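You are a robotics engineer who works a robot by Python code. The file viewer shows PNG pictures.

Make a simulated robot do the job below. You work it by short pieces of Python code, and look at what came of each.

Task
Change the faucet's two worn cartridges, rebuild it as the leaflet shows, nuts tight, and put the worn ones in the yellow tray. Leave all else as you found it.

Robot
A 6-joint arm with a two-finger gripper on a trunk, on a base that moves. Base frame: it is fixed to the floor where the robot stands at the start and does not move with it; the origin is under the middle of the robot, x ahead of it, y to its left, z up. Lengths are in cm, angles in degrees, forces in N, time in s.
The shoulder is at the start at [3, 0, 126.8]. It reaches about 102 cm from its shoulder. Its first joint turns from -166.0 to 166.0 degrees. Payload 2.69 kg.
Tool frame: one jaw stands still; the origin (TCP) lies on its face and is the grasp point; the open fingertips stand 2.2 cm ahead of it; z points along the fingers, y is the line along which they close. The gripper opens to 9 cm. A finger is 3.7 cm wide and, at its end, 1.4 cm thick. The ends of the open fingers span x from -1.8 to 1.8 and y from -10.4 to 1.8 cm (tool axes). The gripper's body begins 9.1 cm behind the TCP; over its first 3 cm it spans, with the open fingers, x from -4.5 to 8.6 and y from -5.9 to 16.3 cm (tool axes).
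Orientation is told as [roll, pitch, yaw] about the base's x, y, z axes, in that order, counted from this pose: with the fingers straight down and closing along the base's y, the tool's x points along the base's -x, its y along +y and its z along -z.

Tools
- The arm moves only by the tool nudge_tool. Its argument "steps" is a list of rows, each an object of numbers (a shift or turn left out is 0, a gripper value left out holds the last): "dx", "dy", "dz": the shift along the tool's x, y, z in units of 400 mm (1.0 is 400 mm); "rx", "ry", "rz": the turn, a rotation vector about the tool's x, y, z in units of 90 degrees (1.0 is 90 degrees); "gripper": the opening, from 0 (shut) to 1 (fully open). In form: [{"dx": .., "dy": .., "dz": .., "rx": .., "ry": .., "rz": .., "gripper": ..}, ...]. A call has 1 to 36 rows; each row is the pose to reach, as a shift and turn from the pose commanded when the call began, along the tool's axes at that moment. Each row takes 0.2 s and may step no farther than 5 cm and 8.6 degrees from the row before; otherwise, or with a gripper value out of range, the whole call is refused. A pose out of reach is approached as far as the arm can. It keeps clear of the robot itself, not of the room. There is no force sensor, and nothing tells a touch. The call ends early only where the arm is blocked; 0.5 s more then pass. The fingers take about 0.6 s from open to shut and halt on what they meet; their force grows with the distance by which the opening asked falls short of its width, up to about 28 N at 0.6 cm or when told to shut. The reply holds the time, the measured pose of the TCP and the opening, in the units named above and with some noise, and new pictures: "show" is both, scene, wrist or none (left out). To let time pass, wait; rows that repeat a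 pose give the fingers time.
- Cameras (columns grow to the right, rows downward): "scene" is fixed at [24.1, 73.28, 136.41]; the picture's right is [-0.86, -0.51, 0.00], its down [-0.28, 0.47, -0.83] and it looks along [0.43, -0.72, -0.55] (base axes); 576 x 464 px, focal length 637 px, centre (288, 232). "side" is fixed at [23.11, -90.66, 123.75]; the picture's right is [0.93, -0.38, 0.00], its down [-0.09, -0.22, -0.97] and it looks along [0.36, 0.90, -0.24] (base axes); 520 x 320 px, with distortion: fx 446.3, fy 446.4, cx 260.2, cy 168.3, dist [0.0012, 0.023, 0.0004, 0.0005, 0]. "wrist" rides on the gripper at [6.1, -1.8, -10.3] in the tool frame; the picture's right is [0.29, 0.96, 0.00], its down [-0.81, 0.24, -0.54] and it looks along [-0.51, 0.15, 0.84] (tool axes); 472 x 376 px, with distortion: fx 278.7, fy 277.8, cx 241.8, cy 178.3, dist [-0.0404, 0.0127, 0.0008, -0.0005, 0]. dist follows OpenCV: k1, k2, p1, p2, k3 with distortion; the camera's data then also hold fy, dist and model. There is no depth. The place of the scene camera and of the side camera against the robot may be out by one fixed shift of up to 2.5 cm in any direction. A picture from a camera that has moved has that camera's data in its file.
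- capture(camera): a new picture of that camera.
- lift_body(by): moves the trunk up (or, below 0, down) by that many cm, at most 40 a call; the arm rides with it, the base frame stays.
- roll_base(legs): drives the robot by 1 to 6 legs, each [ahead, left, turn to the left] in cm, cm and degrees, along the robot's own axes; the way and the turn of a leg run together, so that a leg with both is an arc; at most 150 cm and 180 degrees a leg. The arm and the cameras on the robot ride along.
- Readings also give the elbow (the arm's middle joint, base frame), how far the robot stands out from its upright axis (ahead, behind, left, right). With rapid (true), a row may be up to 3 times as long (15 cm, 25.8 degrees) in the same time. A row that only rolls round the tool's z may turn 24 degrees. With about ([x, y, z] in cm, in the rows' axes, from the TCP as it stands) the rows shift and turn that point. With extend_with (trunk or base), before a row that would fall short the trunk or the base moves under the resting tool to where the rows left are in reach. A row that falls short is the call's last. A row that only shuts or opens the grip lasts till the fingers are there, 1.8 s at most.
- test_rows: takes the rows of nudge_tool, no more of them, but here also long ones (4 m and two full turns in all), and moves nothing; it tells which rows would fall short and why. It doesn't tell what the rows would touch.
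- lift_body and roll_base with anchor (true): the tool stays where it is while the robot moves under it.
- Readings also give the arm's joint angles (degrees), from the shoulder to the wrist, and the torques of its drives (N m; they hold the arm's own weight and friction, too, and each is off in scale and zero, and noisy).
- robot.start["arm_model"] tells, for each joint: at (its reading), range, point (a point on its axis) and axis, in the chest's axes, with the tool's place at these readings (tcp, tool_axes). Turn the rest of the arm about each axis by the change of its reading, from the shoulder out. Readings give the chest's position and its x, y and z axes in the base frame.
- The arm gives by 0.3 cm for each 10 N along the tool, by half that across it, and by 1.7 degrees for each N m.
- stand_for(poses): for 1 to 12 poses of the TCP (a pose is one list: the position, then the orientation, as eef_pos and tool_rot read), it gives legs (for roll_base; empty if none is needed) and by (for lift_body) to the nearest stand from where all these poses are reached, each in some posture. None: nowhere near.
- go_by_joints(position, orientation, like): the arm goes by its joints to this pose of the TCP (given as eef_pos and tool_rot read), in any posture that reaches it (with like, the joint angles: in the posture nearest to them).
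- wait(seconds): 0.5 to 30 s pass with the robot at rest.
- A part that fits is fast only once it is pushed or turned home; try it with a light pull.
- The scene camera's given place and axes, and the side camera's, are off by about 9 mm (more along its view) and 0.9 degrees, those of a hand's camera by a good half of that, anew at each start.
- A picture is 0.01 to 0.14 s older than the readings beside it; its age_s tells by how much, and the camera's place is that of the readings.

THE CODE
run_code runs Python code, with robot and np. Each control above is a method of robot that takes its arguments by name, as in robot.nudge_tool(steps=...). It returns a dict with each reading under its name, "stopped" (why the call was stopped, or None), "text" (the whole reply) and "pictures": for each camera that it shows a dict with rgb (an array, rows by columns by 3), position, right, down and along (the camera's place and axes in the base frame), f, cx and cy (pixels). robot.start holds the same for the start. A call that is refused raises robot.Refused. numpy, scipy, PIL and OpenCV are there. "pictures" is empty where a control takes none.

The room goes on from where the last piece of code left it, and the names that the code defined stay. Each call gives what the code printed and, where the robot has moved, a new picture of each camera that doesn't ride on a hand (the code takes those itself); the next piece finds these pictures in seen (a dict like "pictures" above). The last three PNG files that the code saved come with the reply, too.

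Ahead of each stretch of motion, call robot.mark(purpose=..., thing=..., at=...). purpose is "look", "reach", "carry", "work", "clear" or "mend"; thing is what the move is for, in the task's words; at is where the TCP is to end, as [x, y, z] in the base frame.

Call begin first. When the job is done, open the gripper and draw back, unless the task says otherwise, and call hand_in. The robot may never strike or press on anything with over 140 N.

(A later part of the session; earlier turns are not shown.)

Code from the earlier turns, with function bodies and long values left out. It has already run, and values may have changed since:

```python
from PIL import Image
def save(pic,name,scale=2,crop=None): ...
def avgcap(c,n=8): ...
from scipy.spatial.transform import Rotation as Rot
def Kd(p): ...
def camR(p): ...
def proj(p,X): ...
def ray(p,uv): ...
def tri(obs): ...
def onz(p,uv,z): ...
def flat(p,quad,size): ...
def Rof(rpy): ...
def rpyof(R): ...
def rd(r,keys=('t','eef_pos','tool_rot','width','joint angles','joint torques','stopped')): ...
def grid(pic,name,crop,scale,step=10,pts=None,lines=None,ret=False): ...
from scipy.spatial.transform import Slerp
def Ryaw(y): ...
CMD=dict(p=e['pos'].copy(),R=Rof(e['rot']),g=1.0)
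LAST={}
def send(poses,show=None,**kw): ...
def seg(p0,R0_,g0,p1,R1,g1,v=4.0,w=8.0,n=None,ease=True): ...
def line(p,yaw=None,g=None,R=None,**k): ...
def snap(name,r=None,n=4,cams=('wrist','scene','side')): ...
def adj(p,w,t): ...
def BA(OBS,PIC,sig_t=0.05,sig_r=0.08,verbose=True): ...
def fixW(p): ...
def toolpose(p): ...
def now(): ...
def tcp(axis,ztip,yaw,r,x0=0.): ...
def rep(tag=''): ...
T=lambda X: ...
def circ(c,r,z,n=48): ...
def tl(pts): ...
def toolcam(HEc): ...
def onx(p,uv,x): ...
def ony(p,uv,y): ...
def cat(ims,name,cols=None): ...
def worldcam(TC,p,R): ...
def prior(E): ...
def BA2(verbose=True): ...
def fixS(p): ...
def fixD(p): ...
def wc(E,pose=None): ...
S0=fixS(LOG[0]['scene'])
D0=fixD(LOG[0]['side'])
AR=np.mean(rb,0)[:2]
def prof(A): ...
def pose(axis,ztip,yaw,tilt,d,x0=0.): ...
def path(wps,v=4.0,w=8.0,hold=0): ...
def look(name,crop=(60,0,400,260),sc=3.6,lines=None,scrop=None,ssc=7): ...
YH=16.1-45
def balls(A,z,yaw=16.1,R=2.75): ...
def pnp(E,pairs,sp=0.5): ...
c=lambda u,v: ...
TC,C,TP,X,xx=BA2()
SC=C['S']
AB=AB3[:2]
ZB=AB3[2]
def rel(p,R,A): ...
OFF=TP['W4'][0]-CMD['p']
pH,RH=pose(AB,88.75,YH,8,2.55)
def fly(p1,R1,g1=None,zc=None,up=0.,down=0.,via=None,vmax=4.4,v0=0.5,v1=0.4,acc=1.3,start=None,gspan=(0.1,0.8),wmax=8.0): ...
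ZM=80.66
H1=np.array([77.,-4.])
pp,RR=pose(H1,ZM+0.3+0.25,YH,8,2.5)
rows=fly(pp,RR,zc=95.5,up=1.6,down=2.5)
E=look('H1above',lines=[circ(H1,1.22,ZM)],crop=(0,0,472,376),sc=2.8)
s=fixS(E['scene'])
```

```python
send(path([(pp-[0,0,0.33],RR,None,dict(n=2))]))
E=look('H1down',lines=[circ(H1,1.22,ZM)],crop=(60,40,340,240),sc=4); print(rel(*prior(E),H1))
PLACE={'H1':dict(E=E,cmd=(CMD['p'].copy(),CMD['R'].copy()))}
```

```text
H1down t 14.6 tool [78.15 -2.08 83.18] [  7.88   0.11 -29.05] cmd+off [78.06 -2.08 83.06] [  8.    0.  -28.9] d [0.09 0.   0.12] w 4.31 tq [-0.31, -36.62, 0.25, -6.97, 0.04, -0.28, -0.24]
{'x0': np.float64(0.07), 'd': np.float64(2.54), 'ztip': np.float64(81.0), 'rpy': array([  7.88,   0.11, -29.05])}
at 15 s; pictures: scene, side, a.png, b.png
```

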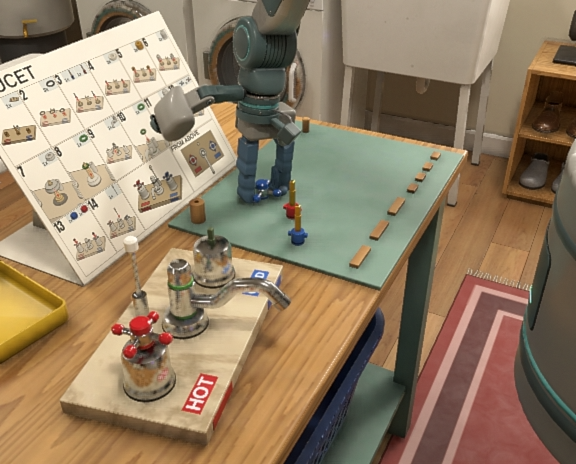

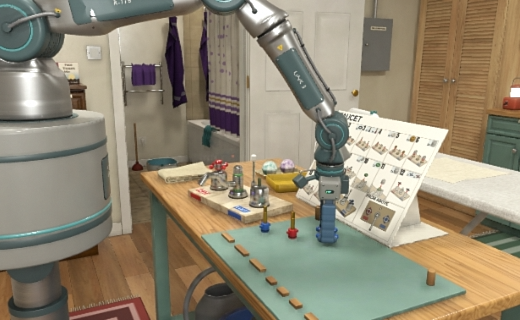

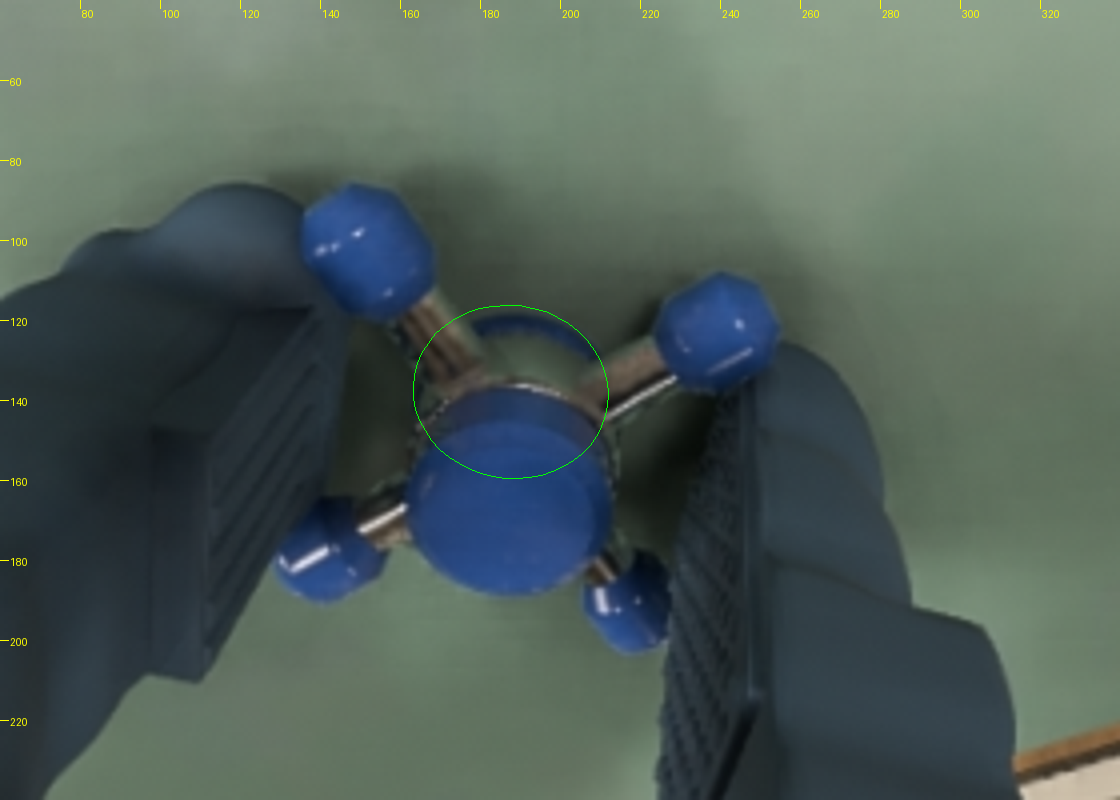

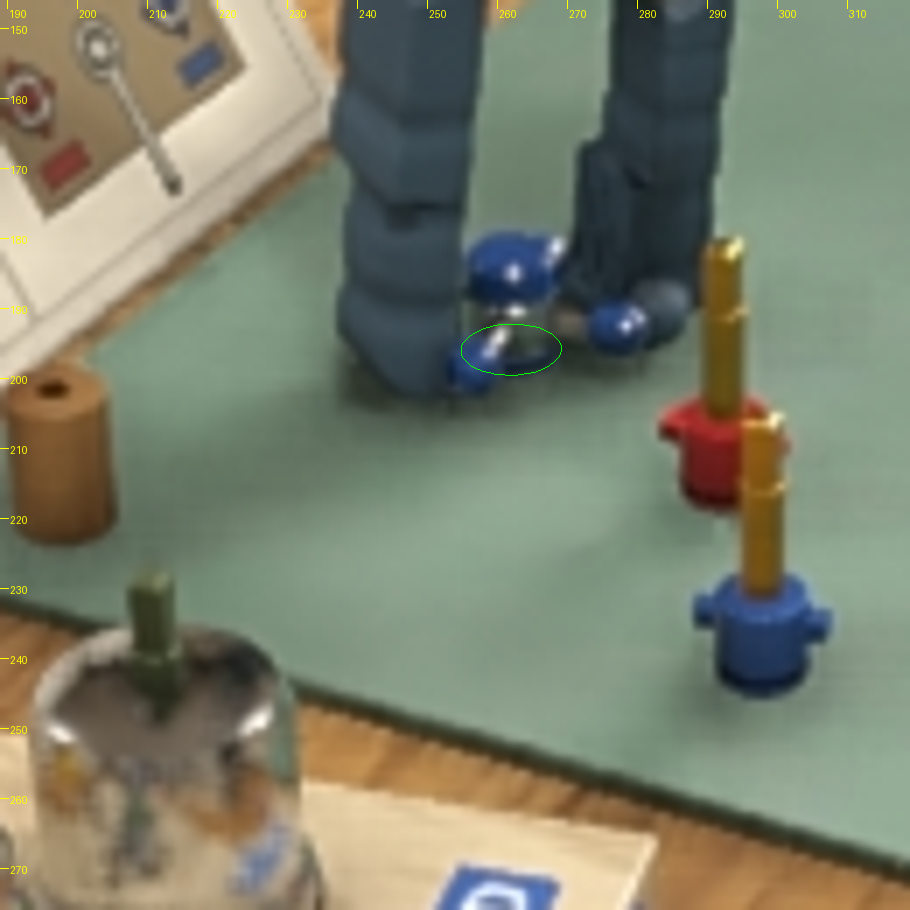

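```python
def tangent(p,uv,A):
    o,v=ray(p,uv); t=-((o[:2]-A)@v[:2])/(v[:2]@v[:2]); q=o+t*v; return round(float(np.linalg.norm(q[:2]-A)),2),round(float(q[2]),2)
print([tangent(S0,uv,AR) for uv in [(121,357),(122.5,372),(123.5,380),(167.7,345),(169.3,357),(171,367)]])
print([tangent(S0,uv,AB) for uv in [(193.2,250),(193.8,260),(194.6,270),(231.3,248),(231.8,256),(232.2,264)]])
def release(g,back=0.25,n=2):
    """open to g cm while easing the fixed jaw away"""
    p,R=CMD['p'],CMD['R']; y=R[:,1].copy(); y[2]=0; y/=np.linalg.norm(y)
    return [(p,R,g/9.)]+[(p+y*back*(k+1)/(n-1),R,g/9.) for k in range(n-1)]
robot.mark(purpose='clear',thing='cold handle with its cap',at=list(CMD['p']+OFF+[0,0,3]))
send(release(5.4))
pB,RB=pose(AB,84.7,YH,1.0,3.0)
robot.mark(purpose='reach',thing='cold bell',at=list(pose(AB,84.7,YH,1.0,2.5)[0]))
rows=fly(pB,RB,g1=5.8,zc=96.5,up=2.5,down=5.5); print(len(rows)); send(rows)
E=look('preB',lines=[circ(AB,2.85,82.35),circ(AB,2.45,87.0),circ(AB,0.4,90.0)]); print(rel(*prior(E),AB))
grid(fixS(E['scene']),'c.png',(230,160,310,250),9,10,pts=proj(SC,balls(H1,ZM+1.2)))
```

```text
[(2.51, 87.03), (2.65, 84.84), (2.71, 83.64), (2.48, 87.39), (2.48, 85.6), (2.51, 84.06)]
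[(2.48, 86.87), (2.53, 85.24), (2.55, 83.57), (2.55, 86.72), (2.56, 85.4), (2.55, 84.06)]
16
preB t 19.6 tool [70.72 22.26 87.05] [  0.84   0.04 -28.82] cmd+off [70.7  22.32 86.9 ] [  1.    0.  -28.9] d [ 0.03 -0.06  0.15] w 5.83 tq [-0.17, -35.07, -0.36, -5.22, -0.05, -0.46, -0.26]
{'x0': np.float64(0.05), 'd': np.float64(2.96), 'ztip': np.float64(84.85), 'rpy': array([  0.84,   0.04, -28.82])}
at 20 s; pictures: scene, side, a.png, b.png, c.png
```

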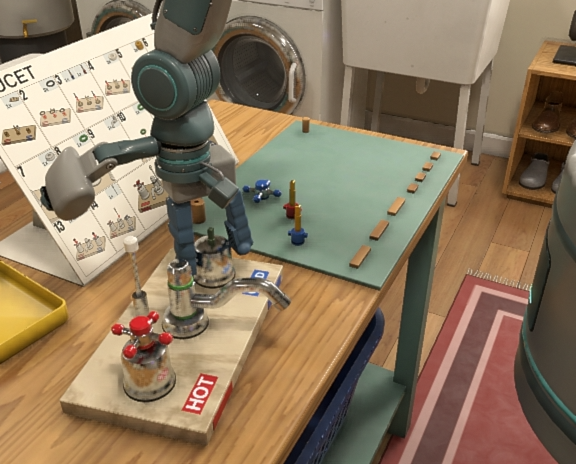

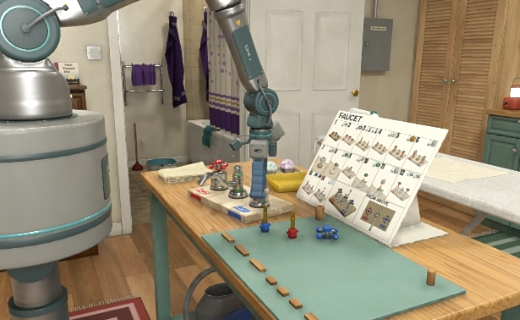

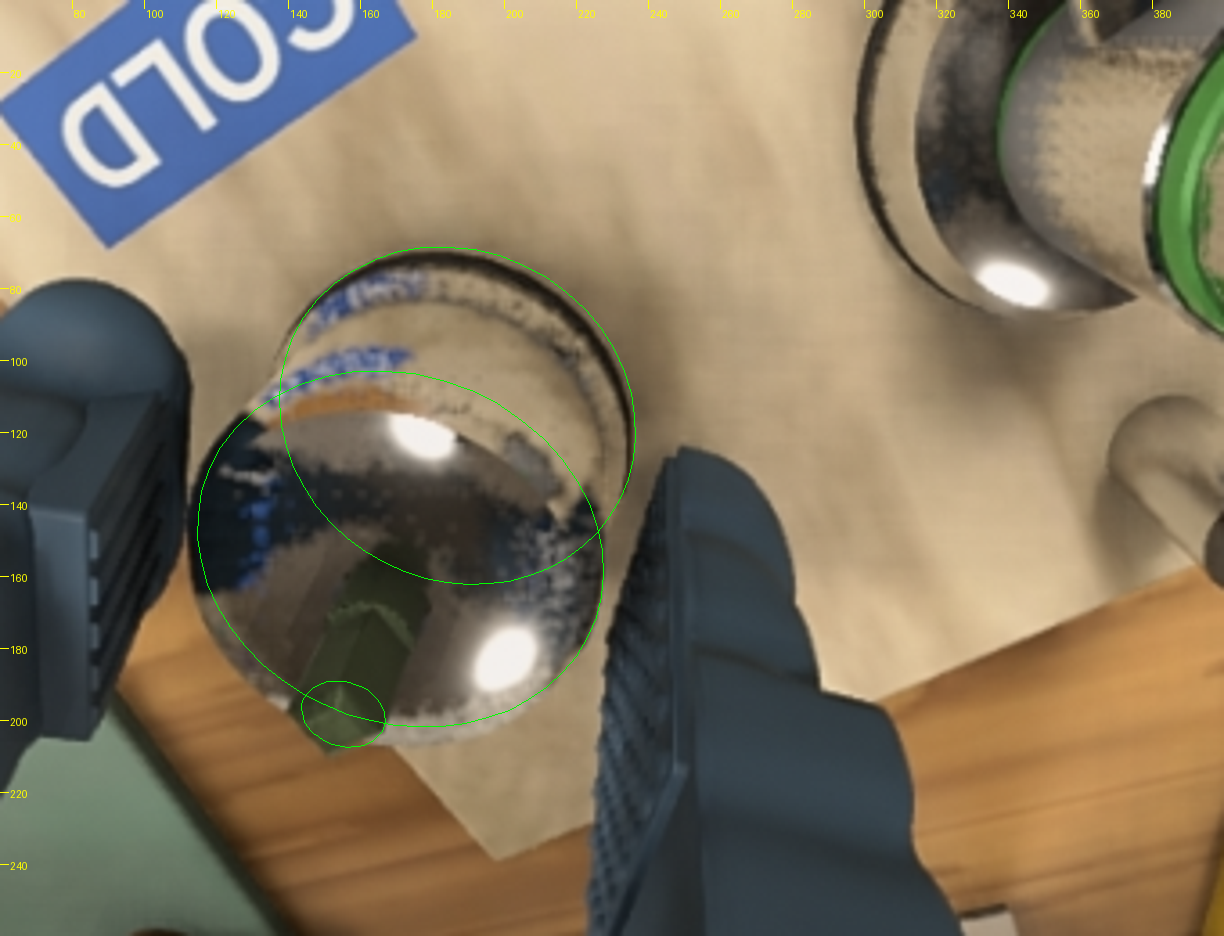

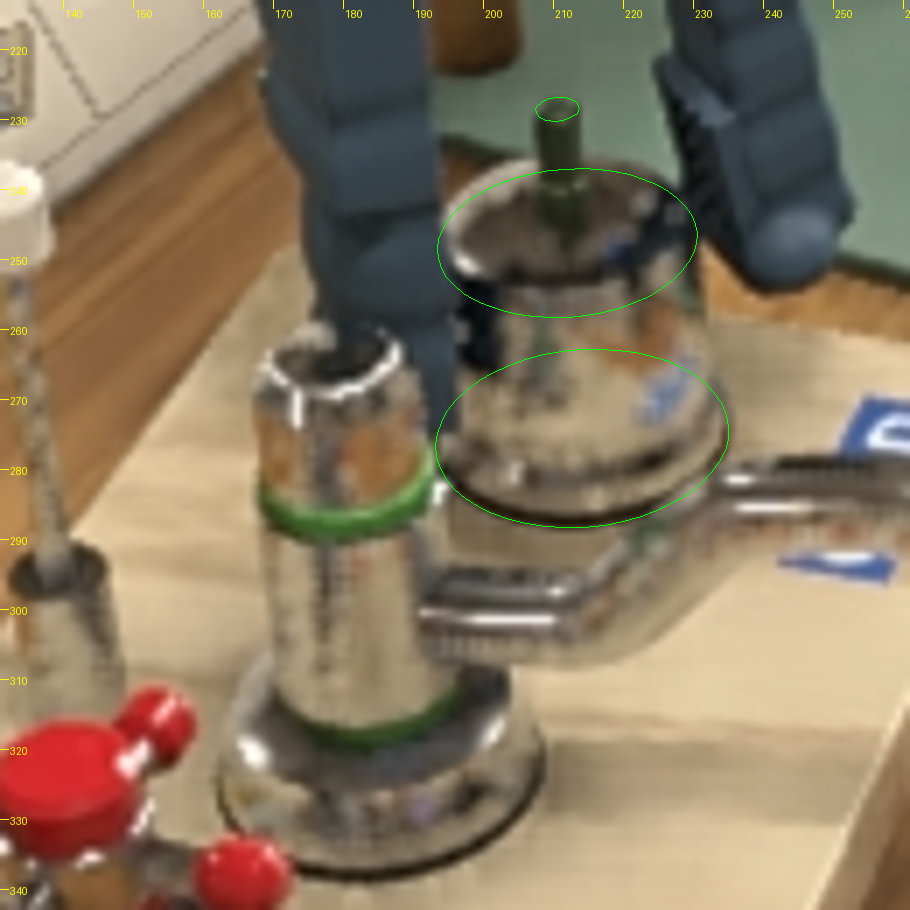

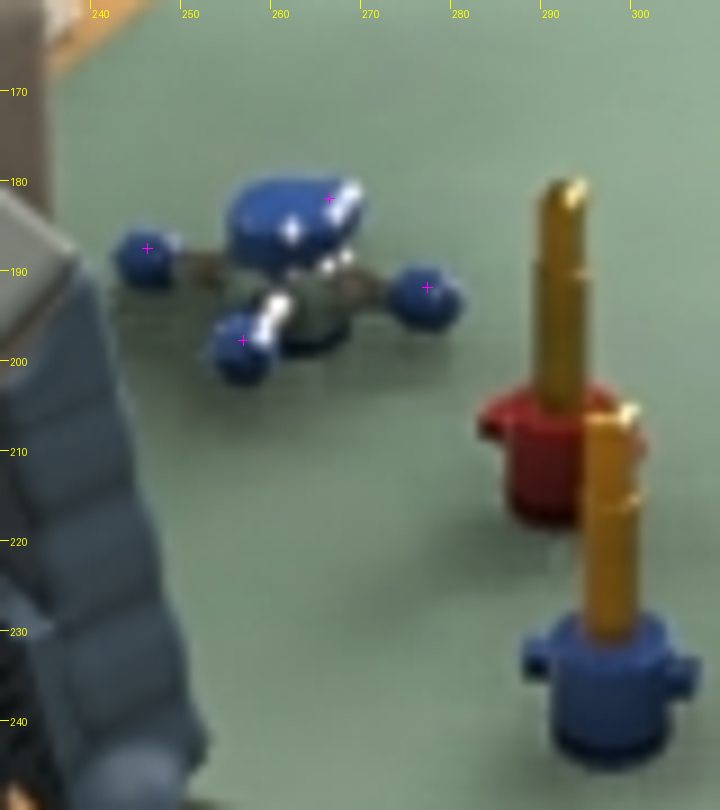

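```python
OFF=OFF+np.array([0.03,-0.04,0.05])
pB,RB=pose(AB,84.8,YH,1.0,2.55)
send(path([(pB,RB,5.3,dict(n=2)),(pB,RB,3.6,dict(n=1))],hold=1))
GB=look('gripB',lines=[circ(AB,2.8,82.35),circ(AB,2.5,87.0),circ(AB,0.4,90.0)]); print(rel(*prior(GB),AB))
ia=Image.open('a.png').copy()
robot.mark(purpose='work',thing='cold bell',at=list(pB+[0,0,8]))
send(path([(pB+[0,0,0.9],RB,None,dict(n=3,ease=False))]))
E=look('pullB',lines=[circ(AB,2.8,82.35),circ(AB,2.5,87.9),circ(AB,0.4,90.0)]); print(rel(*prior(E),AB)); ia.save('c.png')
```

```text
gripB t 20.9 tool [70.4  22.02 87.11] [  0.93  -0.04 -28.69] cmd+off [70.48 21.92 87.  ] [  1.    0.  -28.9] d [-0.08  0.09  0.12] w 5.06 tq [0.04, -33.41, -0.37, -4.18, -0.22, 0.06, -0.15]
{'x0': np.float64(-0.1), 'd': np.float64(2.59), 'ztip': np.float64(84.92), 'rpy': array([  0.93,  -0.04, -28.69])}
pullB t 21.9 tool [70.45 21.9  88.01] [  1.08  -0.12 -28.84] cmd+off [70.48 21.92 87.9 ] [  1.    0.  -28.9] d [-0.03 -0.02  0.11] w 5.06 tq [0.83, -35.46, -0.62, -5.36, -0.27, -0.07, -0.22]
{'x0': np.float64(-0.01), 'd': np.float64(2.52), 'ztip': np.float64(85.81), 'rpy': array([  1.08,  -0.12, -28.84])}
at 22 s; pictures: scene, side, a.png, b.png, c.png
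```

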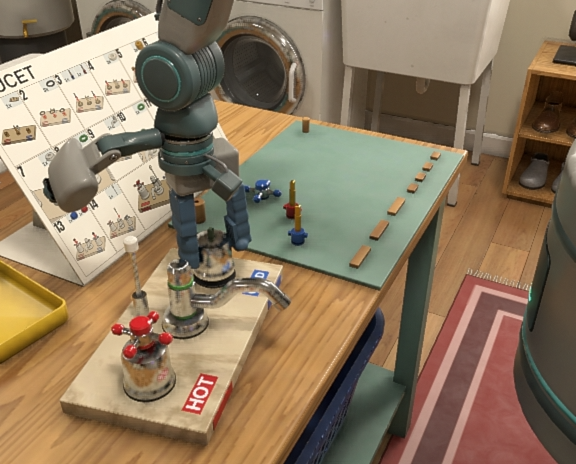

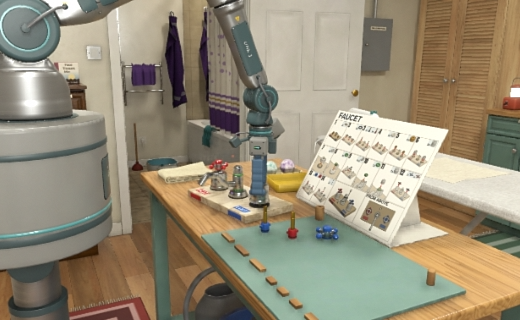

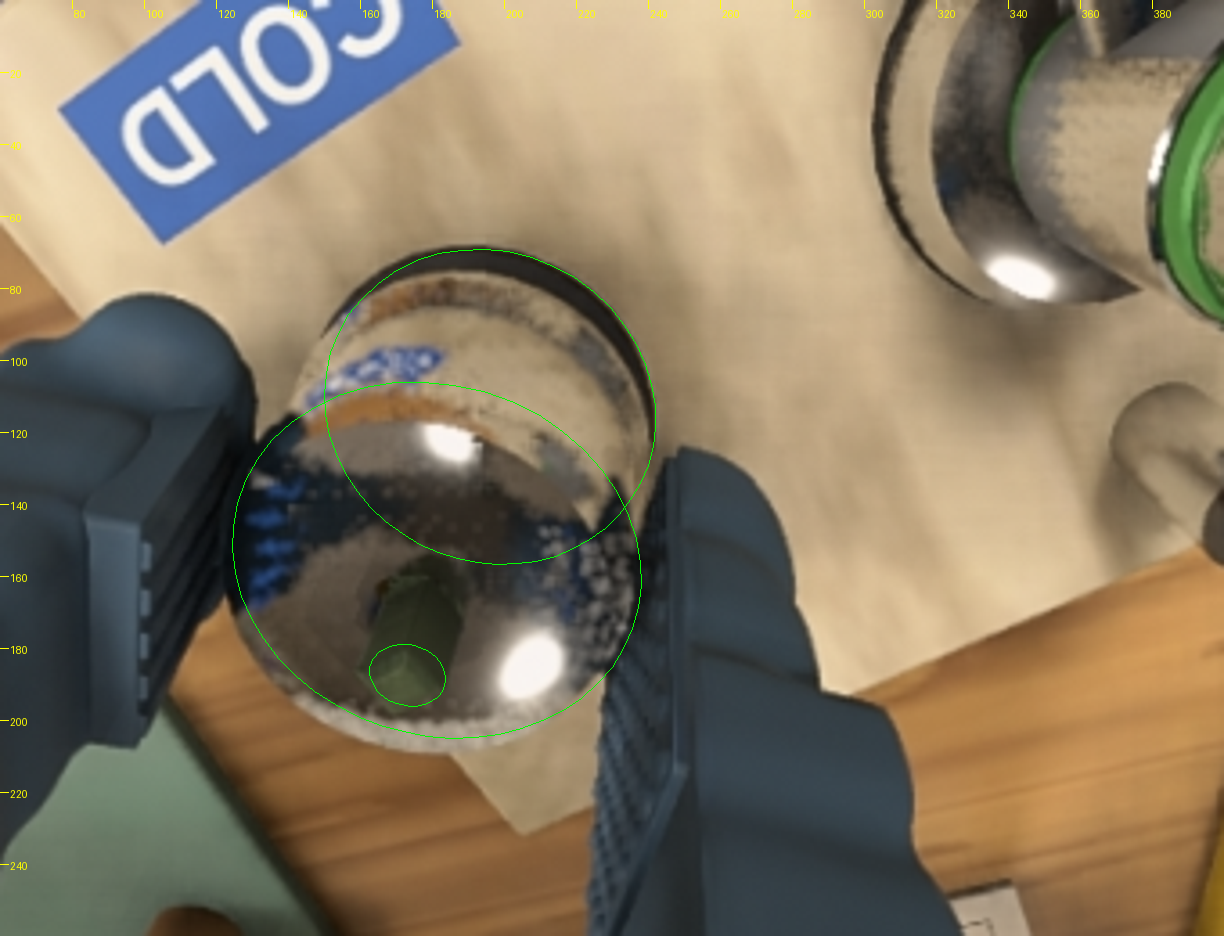

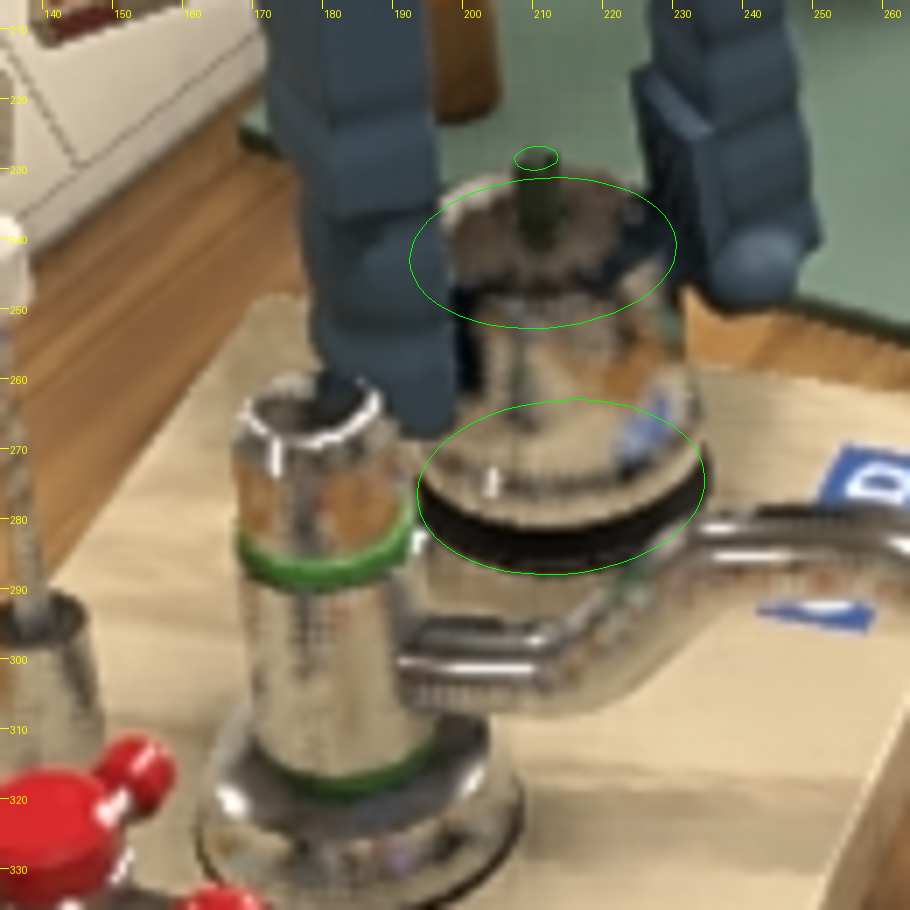

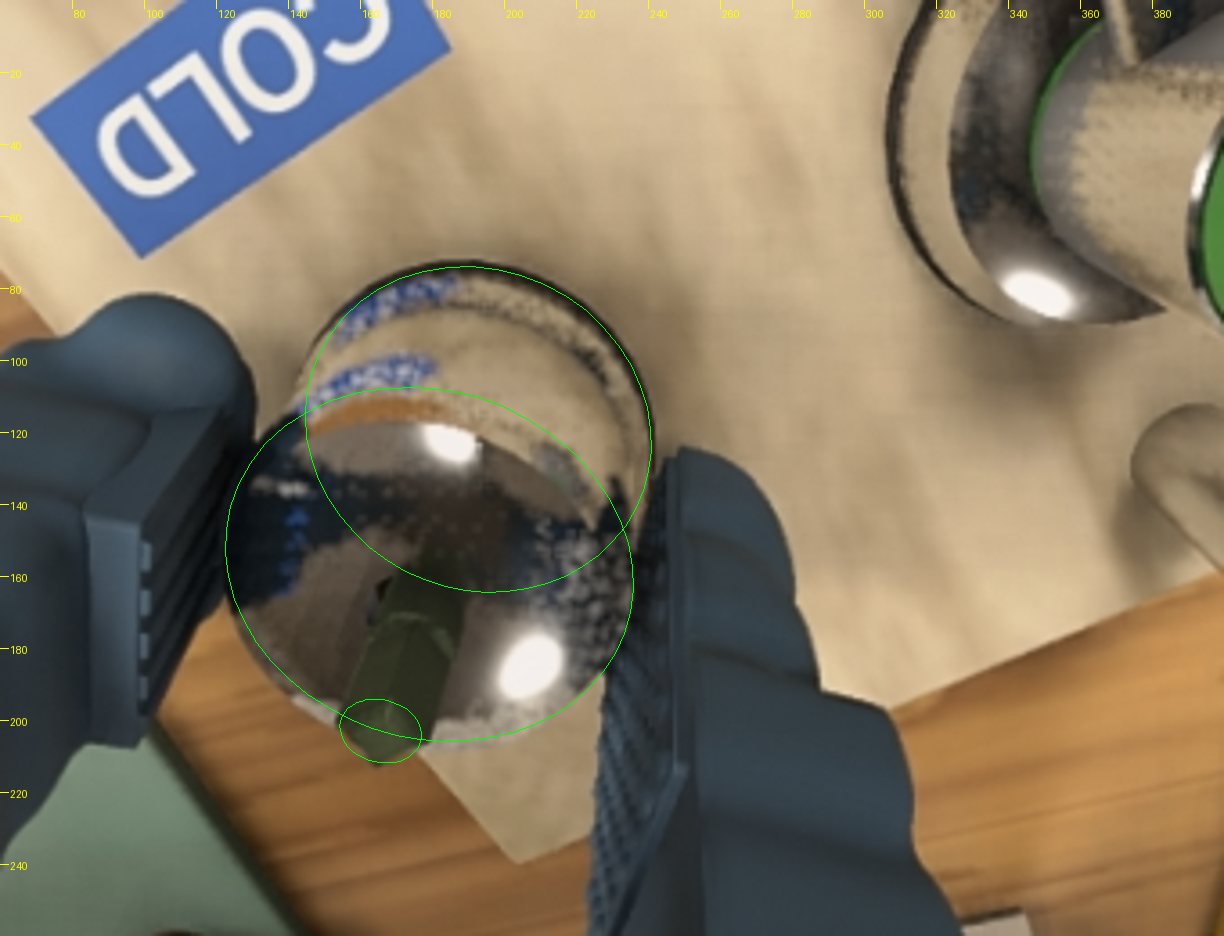

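```python
ZM=80.6
OBST={'col':(66.44,29.47,1.4,91.6),'knob':(71.91,31.09,0.9,93.95),'hot':(*AR,3.4,91.2),'nb':(64.74,4.8,1.6,87.2),'nr':(69.32,-1.21,1.6,87.2),'post1':(81.5,7.7,1.3,84.1),'H1':(*H1,3.4,83.3),
 'sp1':(63.5,28.6,0.8,89),'sp2':(60.5,27.8,0.8,91.5),'sp3':(58,27,0.8,91.5),'sp4':(55.5,26.3,0.8,90)}
def clear(rows,held=None,skip=()):
    """least gap of fingertips / held thing / camera housing to the things standing about"""
    res={}
    for i in range(len(rows)):
      for t in (0.5,1.0):
        p,R,g=rows[i]; q=rows[i-1][0] if i else CMD['p']; p=q+(p-q)*t+OFF; w=g*9
        pts=[((0,0.8,2.2),1.7),((0,-w-1.0,1.6),2.1),((0,1.3,-2.5),2.1),((0,-w-1.5,-2.5),2.2),((0,13,-9.1),4.0),((6.1,-1.8,-9.1),2.6),((0,-2,-9.1),4.5)]+([held] if held else [])
        for c,r in pts:
            x=p+R@np.array(c)
            for k,(ox,oy,orr,oz) in OBST.items():
                if k in skip: continue
                gap=max(np.hypot(x[0]-ox,x[1]-oy)-r-orr,x[2]-oz); res[k]=min(res.get(k,99),gap)
    print('rows',len(rows),'gaps',{k:round(float(v),1) for k,v in res.items() if v<3})
    return min(res.values())
B1=np.array([69.5,-11.]);B2=np.array([70.,-22.])
pp,RR=pose(B1,84.92-82.5+ZM-0.03,YH,1.0,2.55)
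rows=fly(pp,RR,zc=98.5,up=7.6,down=3.5,v0=1.0)
if clear(rows,((0,-2.55,4.6),2.8))>0.8:
    robot.mark(purpose='carry',thing='cold bell',at=list(pp)); send(rows)
    E=look('B1down',lines=[circ(B1,2.75,ZM)],crop=(60,0,400,260)); print(rel(*prior(E),B1))
    PLACE['B1']=dict(E=E,cmd=(CMD['p'].copy(),CMD['R'].copy()))
    grid(fixS(E['scene']),'c.png',(180,215,245,295),12,10)
```

```text
rows 17 gaps {'H1': 2.1}
B1down t 26.3 tool [70.73 -9.01 85.34] [  1.04  -0.03 -28.85] cmd+off [70.71 -8.8  85.19] [  1.    0.  -28.9] d [ 0.02 -0.21  0.15] w 5.06 tq [-0.99, -38.06, -0.1, -6.85, -0.12, -0.49, -0.2]
{'x0': np.float64(0.12), 'd': np.float64(2.38), 'ztip': np.float64(83.14), 'rpy': array([  1.04,  -0.03, -28.85])}
at 26 s; pictures: scene, side, a.png, b.png, c.png
```

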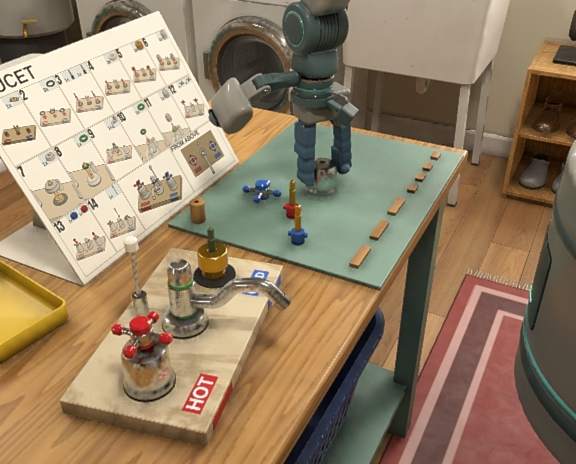

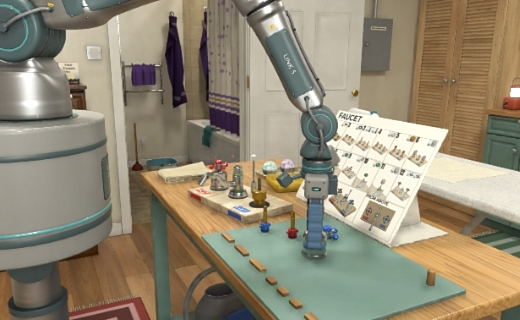

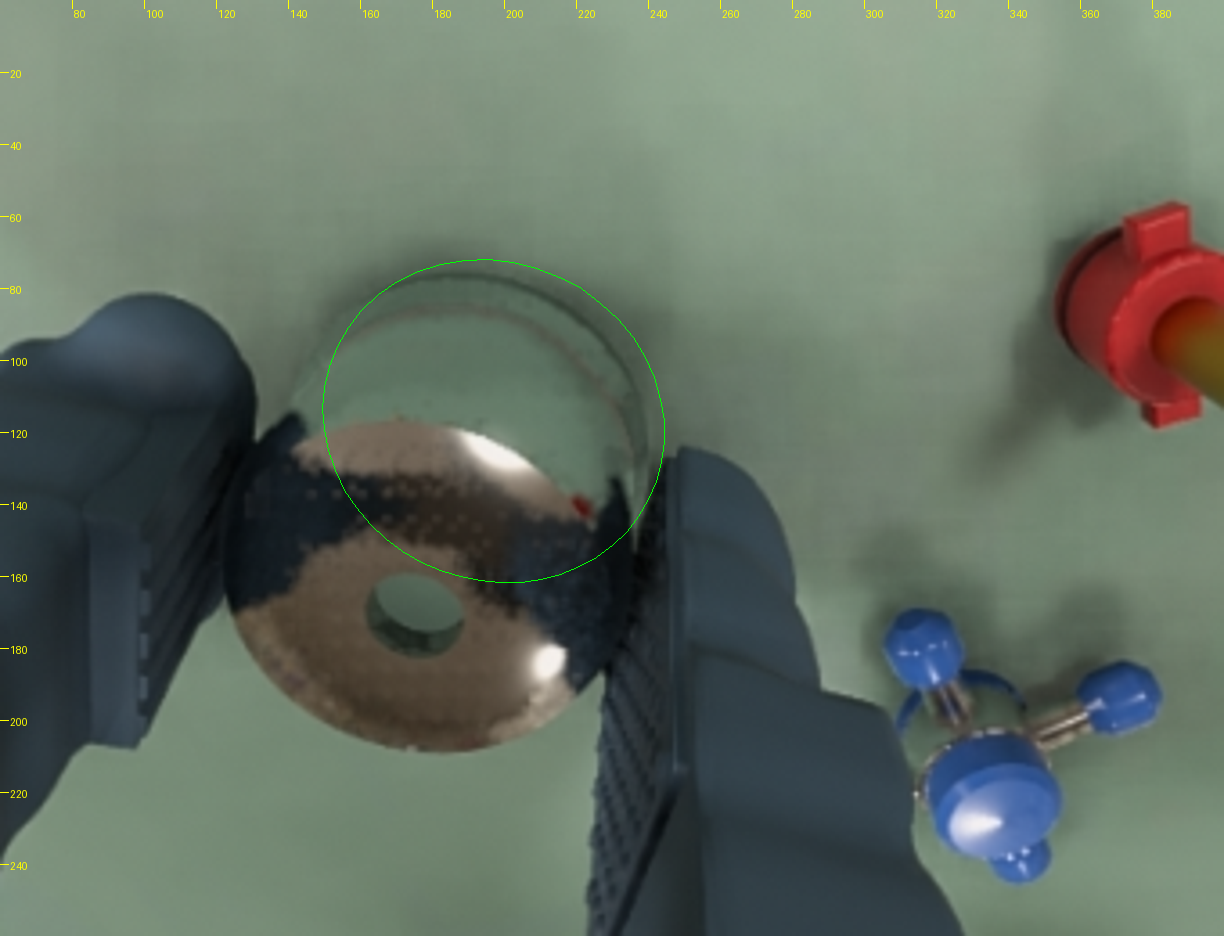

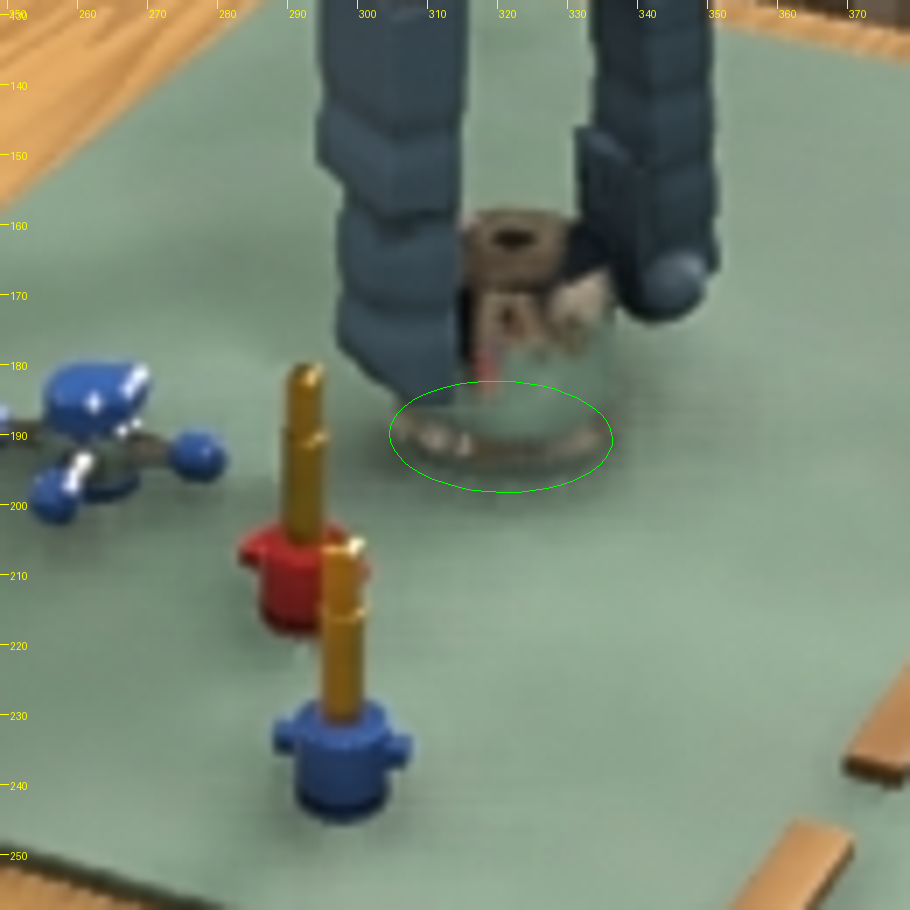

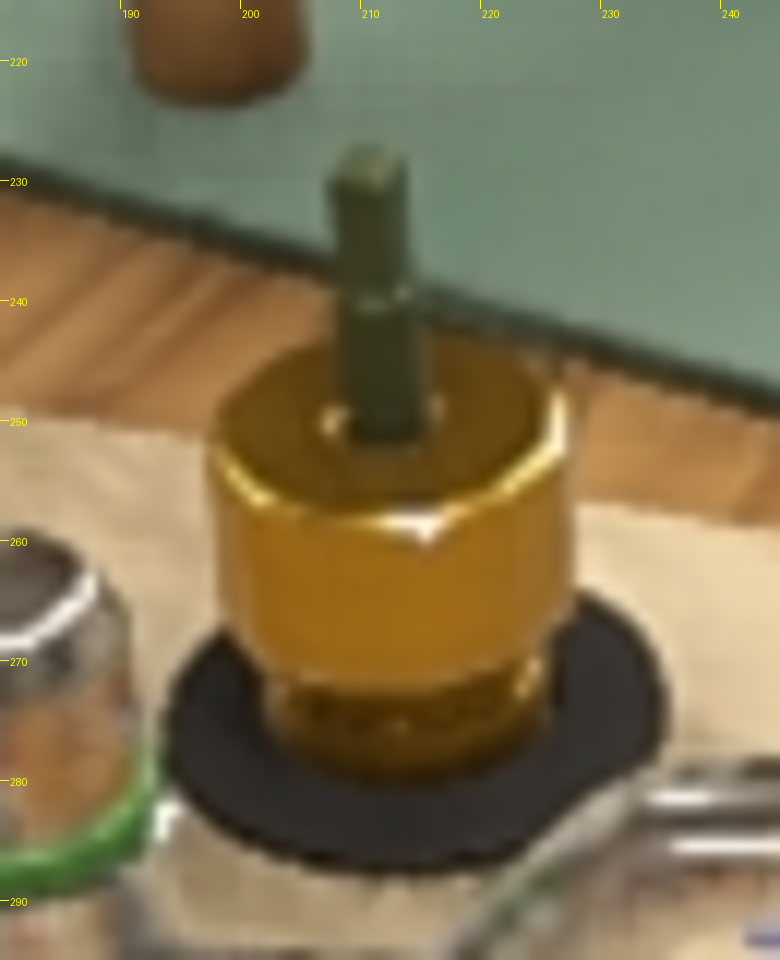

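```python
s=fixS(avgcap('scene',10)); dd=fixD(avgcap('side',10))
def poly(A,R,z,n,a0): a=np.radians(a0+np.arange(n+1)*360/n); return np.c_[A[0]+R*np.cos(a),A[1]+R*np.sin(a),np.full(n+1,z)]
c=lambda u,v:(180+u/12,215+v/12)
print([tangent(s,c(*uv),AB) for uv in [(208,470),(218,590),(574,470),(576,570),(262,700),(553,690)]])
for z in (86.5,86.7,86.9):
    print(z,[(lambda q:(round(np.hypot(*q),2),round(np.degrees(np.arctan2(q[1],q[0])))))(onz(s,c(*uv),z)[:2]-AB) for uv in [(216,450),(260,500),(425,522),(553,447),(560,400),(290,345),(480,342)]])
grid(s,'a.png',(190,220,240,292),16,10,lines=[proj(s,L) for L in [circ(AB,1.95,86.7),circ(AB,1.95,84.3),circ(AB,1.6,82.5),circ(AB,2.8,82.5)]])
grid(dd,'b.png',(240,168,280,215),20,10,lines=[proj(dd,L) for L in [circ(AB,1.95,86.7),circ(AB,1.95,84.3),circ(AB,2.8,82.5)]])
print('leaflet top',tri([(S0,(158.5,11)),(D0,(448.5,129))]),X['LR'],X['LL'])
```

```text
[(2.01, 86.15), (2.02, 84.49), (2.03, 85.75), (1.98, 84.36), (1.65, 82.89), (1.64, 82.69)]
86.5 [(np.float64(1.91), 45), (np.float64(1.88), 79), (np.float64(1.89), 139), (np.float64(1.9), -160), (np.float64(1.94), -133), (np.float64(2.02), -20), (np.float64(1.87), -87)]
86.7 [(np.float64(1.95), 53), (np.float64(2.07), 85), (np.float64(2.16), 138), (np.float64(2.01), -168), (np.float64(1.92), -142), (np.float64(1.77), -16), (np.float64(1.64), -93)]
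86.9 [(np.float64(2.03), 61), (np.float64(2.27), 90), (np.float64(2.43), 137), (np.float64(2.15), -175), (np.float64(1.94), -150), (np.float64(1.54), -10), (np.float64(1.44), -100)]
leaflet top (array([103.29, -12.01, 106.06]), [0.15, 0.15]) [ 88.23 -13.15  80.21] [85.09 28.9  80.45]
at 26 s; pictures: a.png, b.png
```

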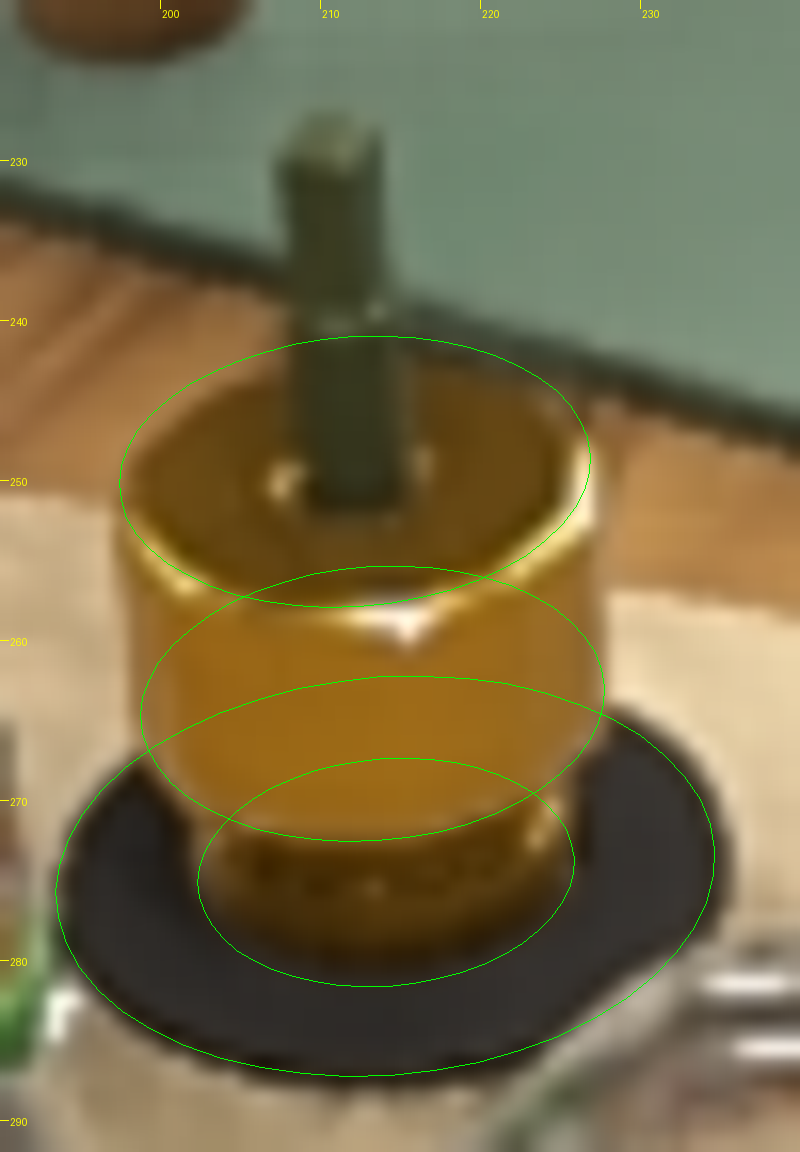

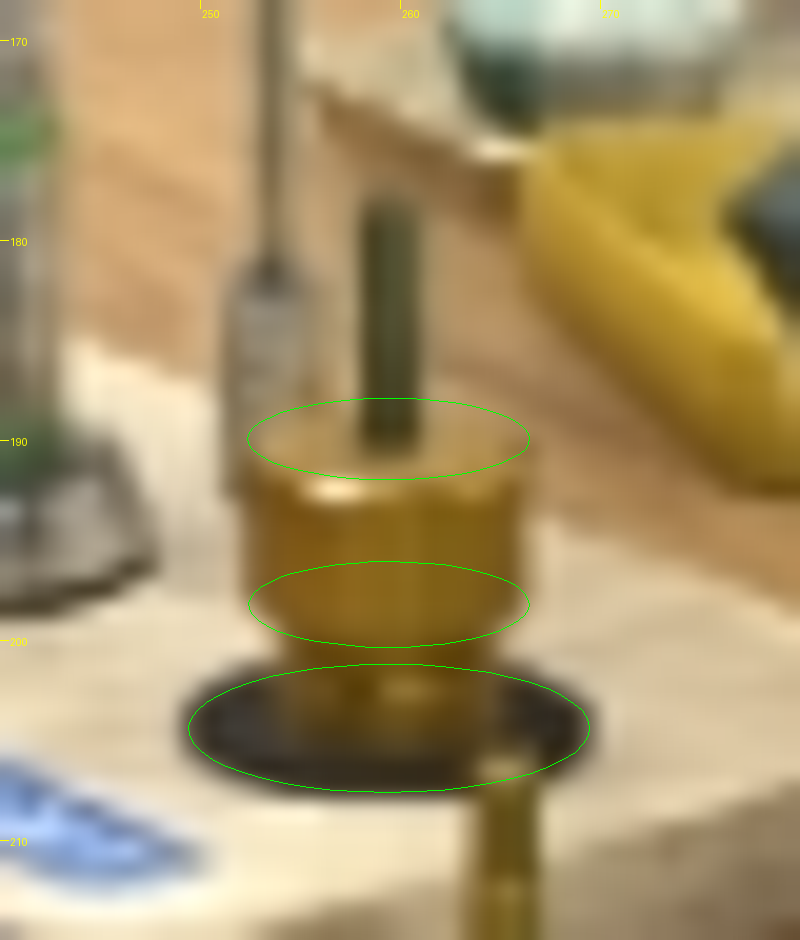

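```python
send([(CMD['p']-[0,0,0.15],CMD['R'],CMD['g'])])
PLACE['B1']['cmd']=(CMD['p'].copy(),CMD['R'].copy()); PLACE['B1']['xy']=(lambda p,R:(p+R@np.array([0,-2.55,2.2]))[:2])(*prior(E))
robot.mark(purpose='clear',thing='cold bell',at=list(CMD['p']+OFF+[0,0,4]))
send(release(5.8,0.35))
OBST['B1']=(*B1,2.8,85.9); OBST['stemC']=(*AB,0.5,90.0)
pp,RR=pose(AB,88.2,-146,0,2.5)
rows=fly(pp,RR,g1=4.9,zc=95.0,up=3.2,down=2.3,v0=0.8,gspan=(0.3,0.9))
robot.mark(purpose='reach',thing='cold nut',at=list(pose(AB,84.4,-146,0,1.95)[0]))
if clear(rows,skip=('B1',))>0.5:
    send(rows); E=look('aboveN',lines=[circ(AB,2.8,82.5),circ(AB,1.9,86.5),circ(AB,0.4,90.0)],crop=(110,20,330,220),sc=5.5); print(rel(*prior(E),AB),LAST['r']['joint angles'])
    save(E['wrist'],'c.png',2)
```

```text
rows 21 gaps {'col': 2.9, 'nr': 2.7, 'H1': 1.7, 'stemC': 0.8}
aboveN t 33.1 tool [70.68 17.7  90.53] [   0.25   -0.08 -145.94] cmd+off [70.66 17.65 90.4 ] [   0.    0. -146.] d [0.01 0.05 0.13] w 4.85 tq [-0.86, -34.14, 0.15, -6.2, -0.05, -0.36, -0.31]
{'x0': np.float64(-0.04), 'd': np.float64(2.47), 'ztip': np.float64(88.33), 'rpy': array([   0.25,   -0.08, -145.94])} [-3.8, 55.4, 0.0, 100.0, -0.6, 24.3, 150.2]
at 33 s; pictures: scene, side, a.png, b.png, c.png
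```

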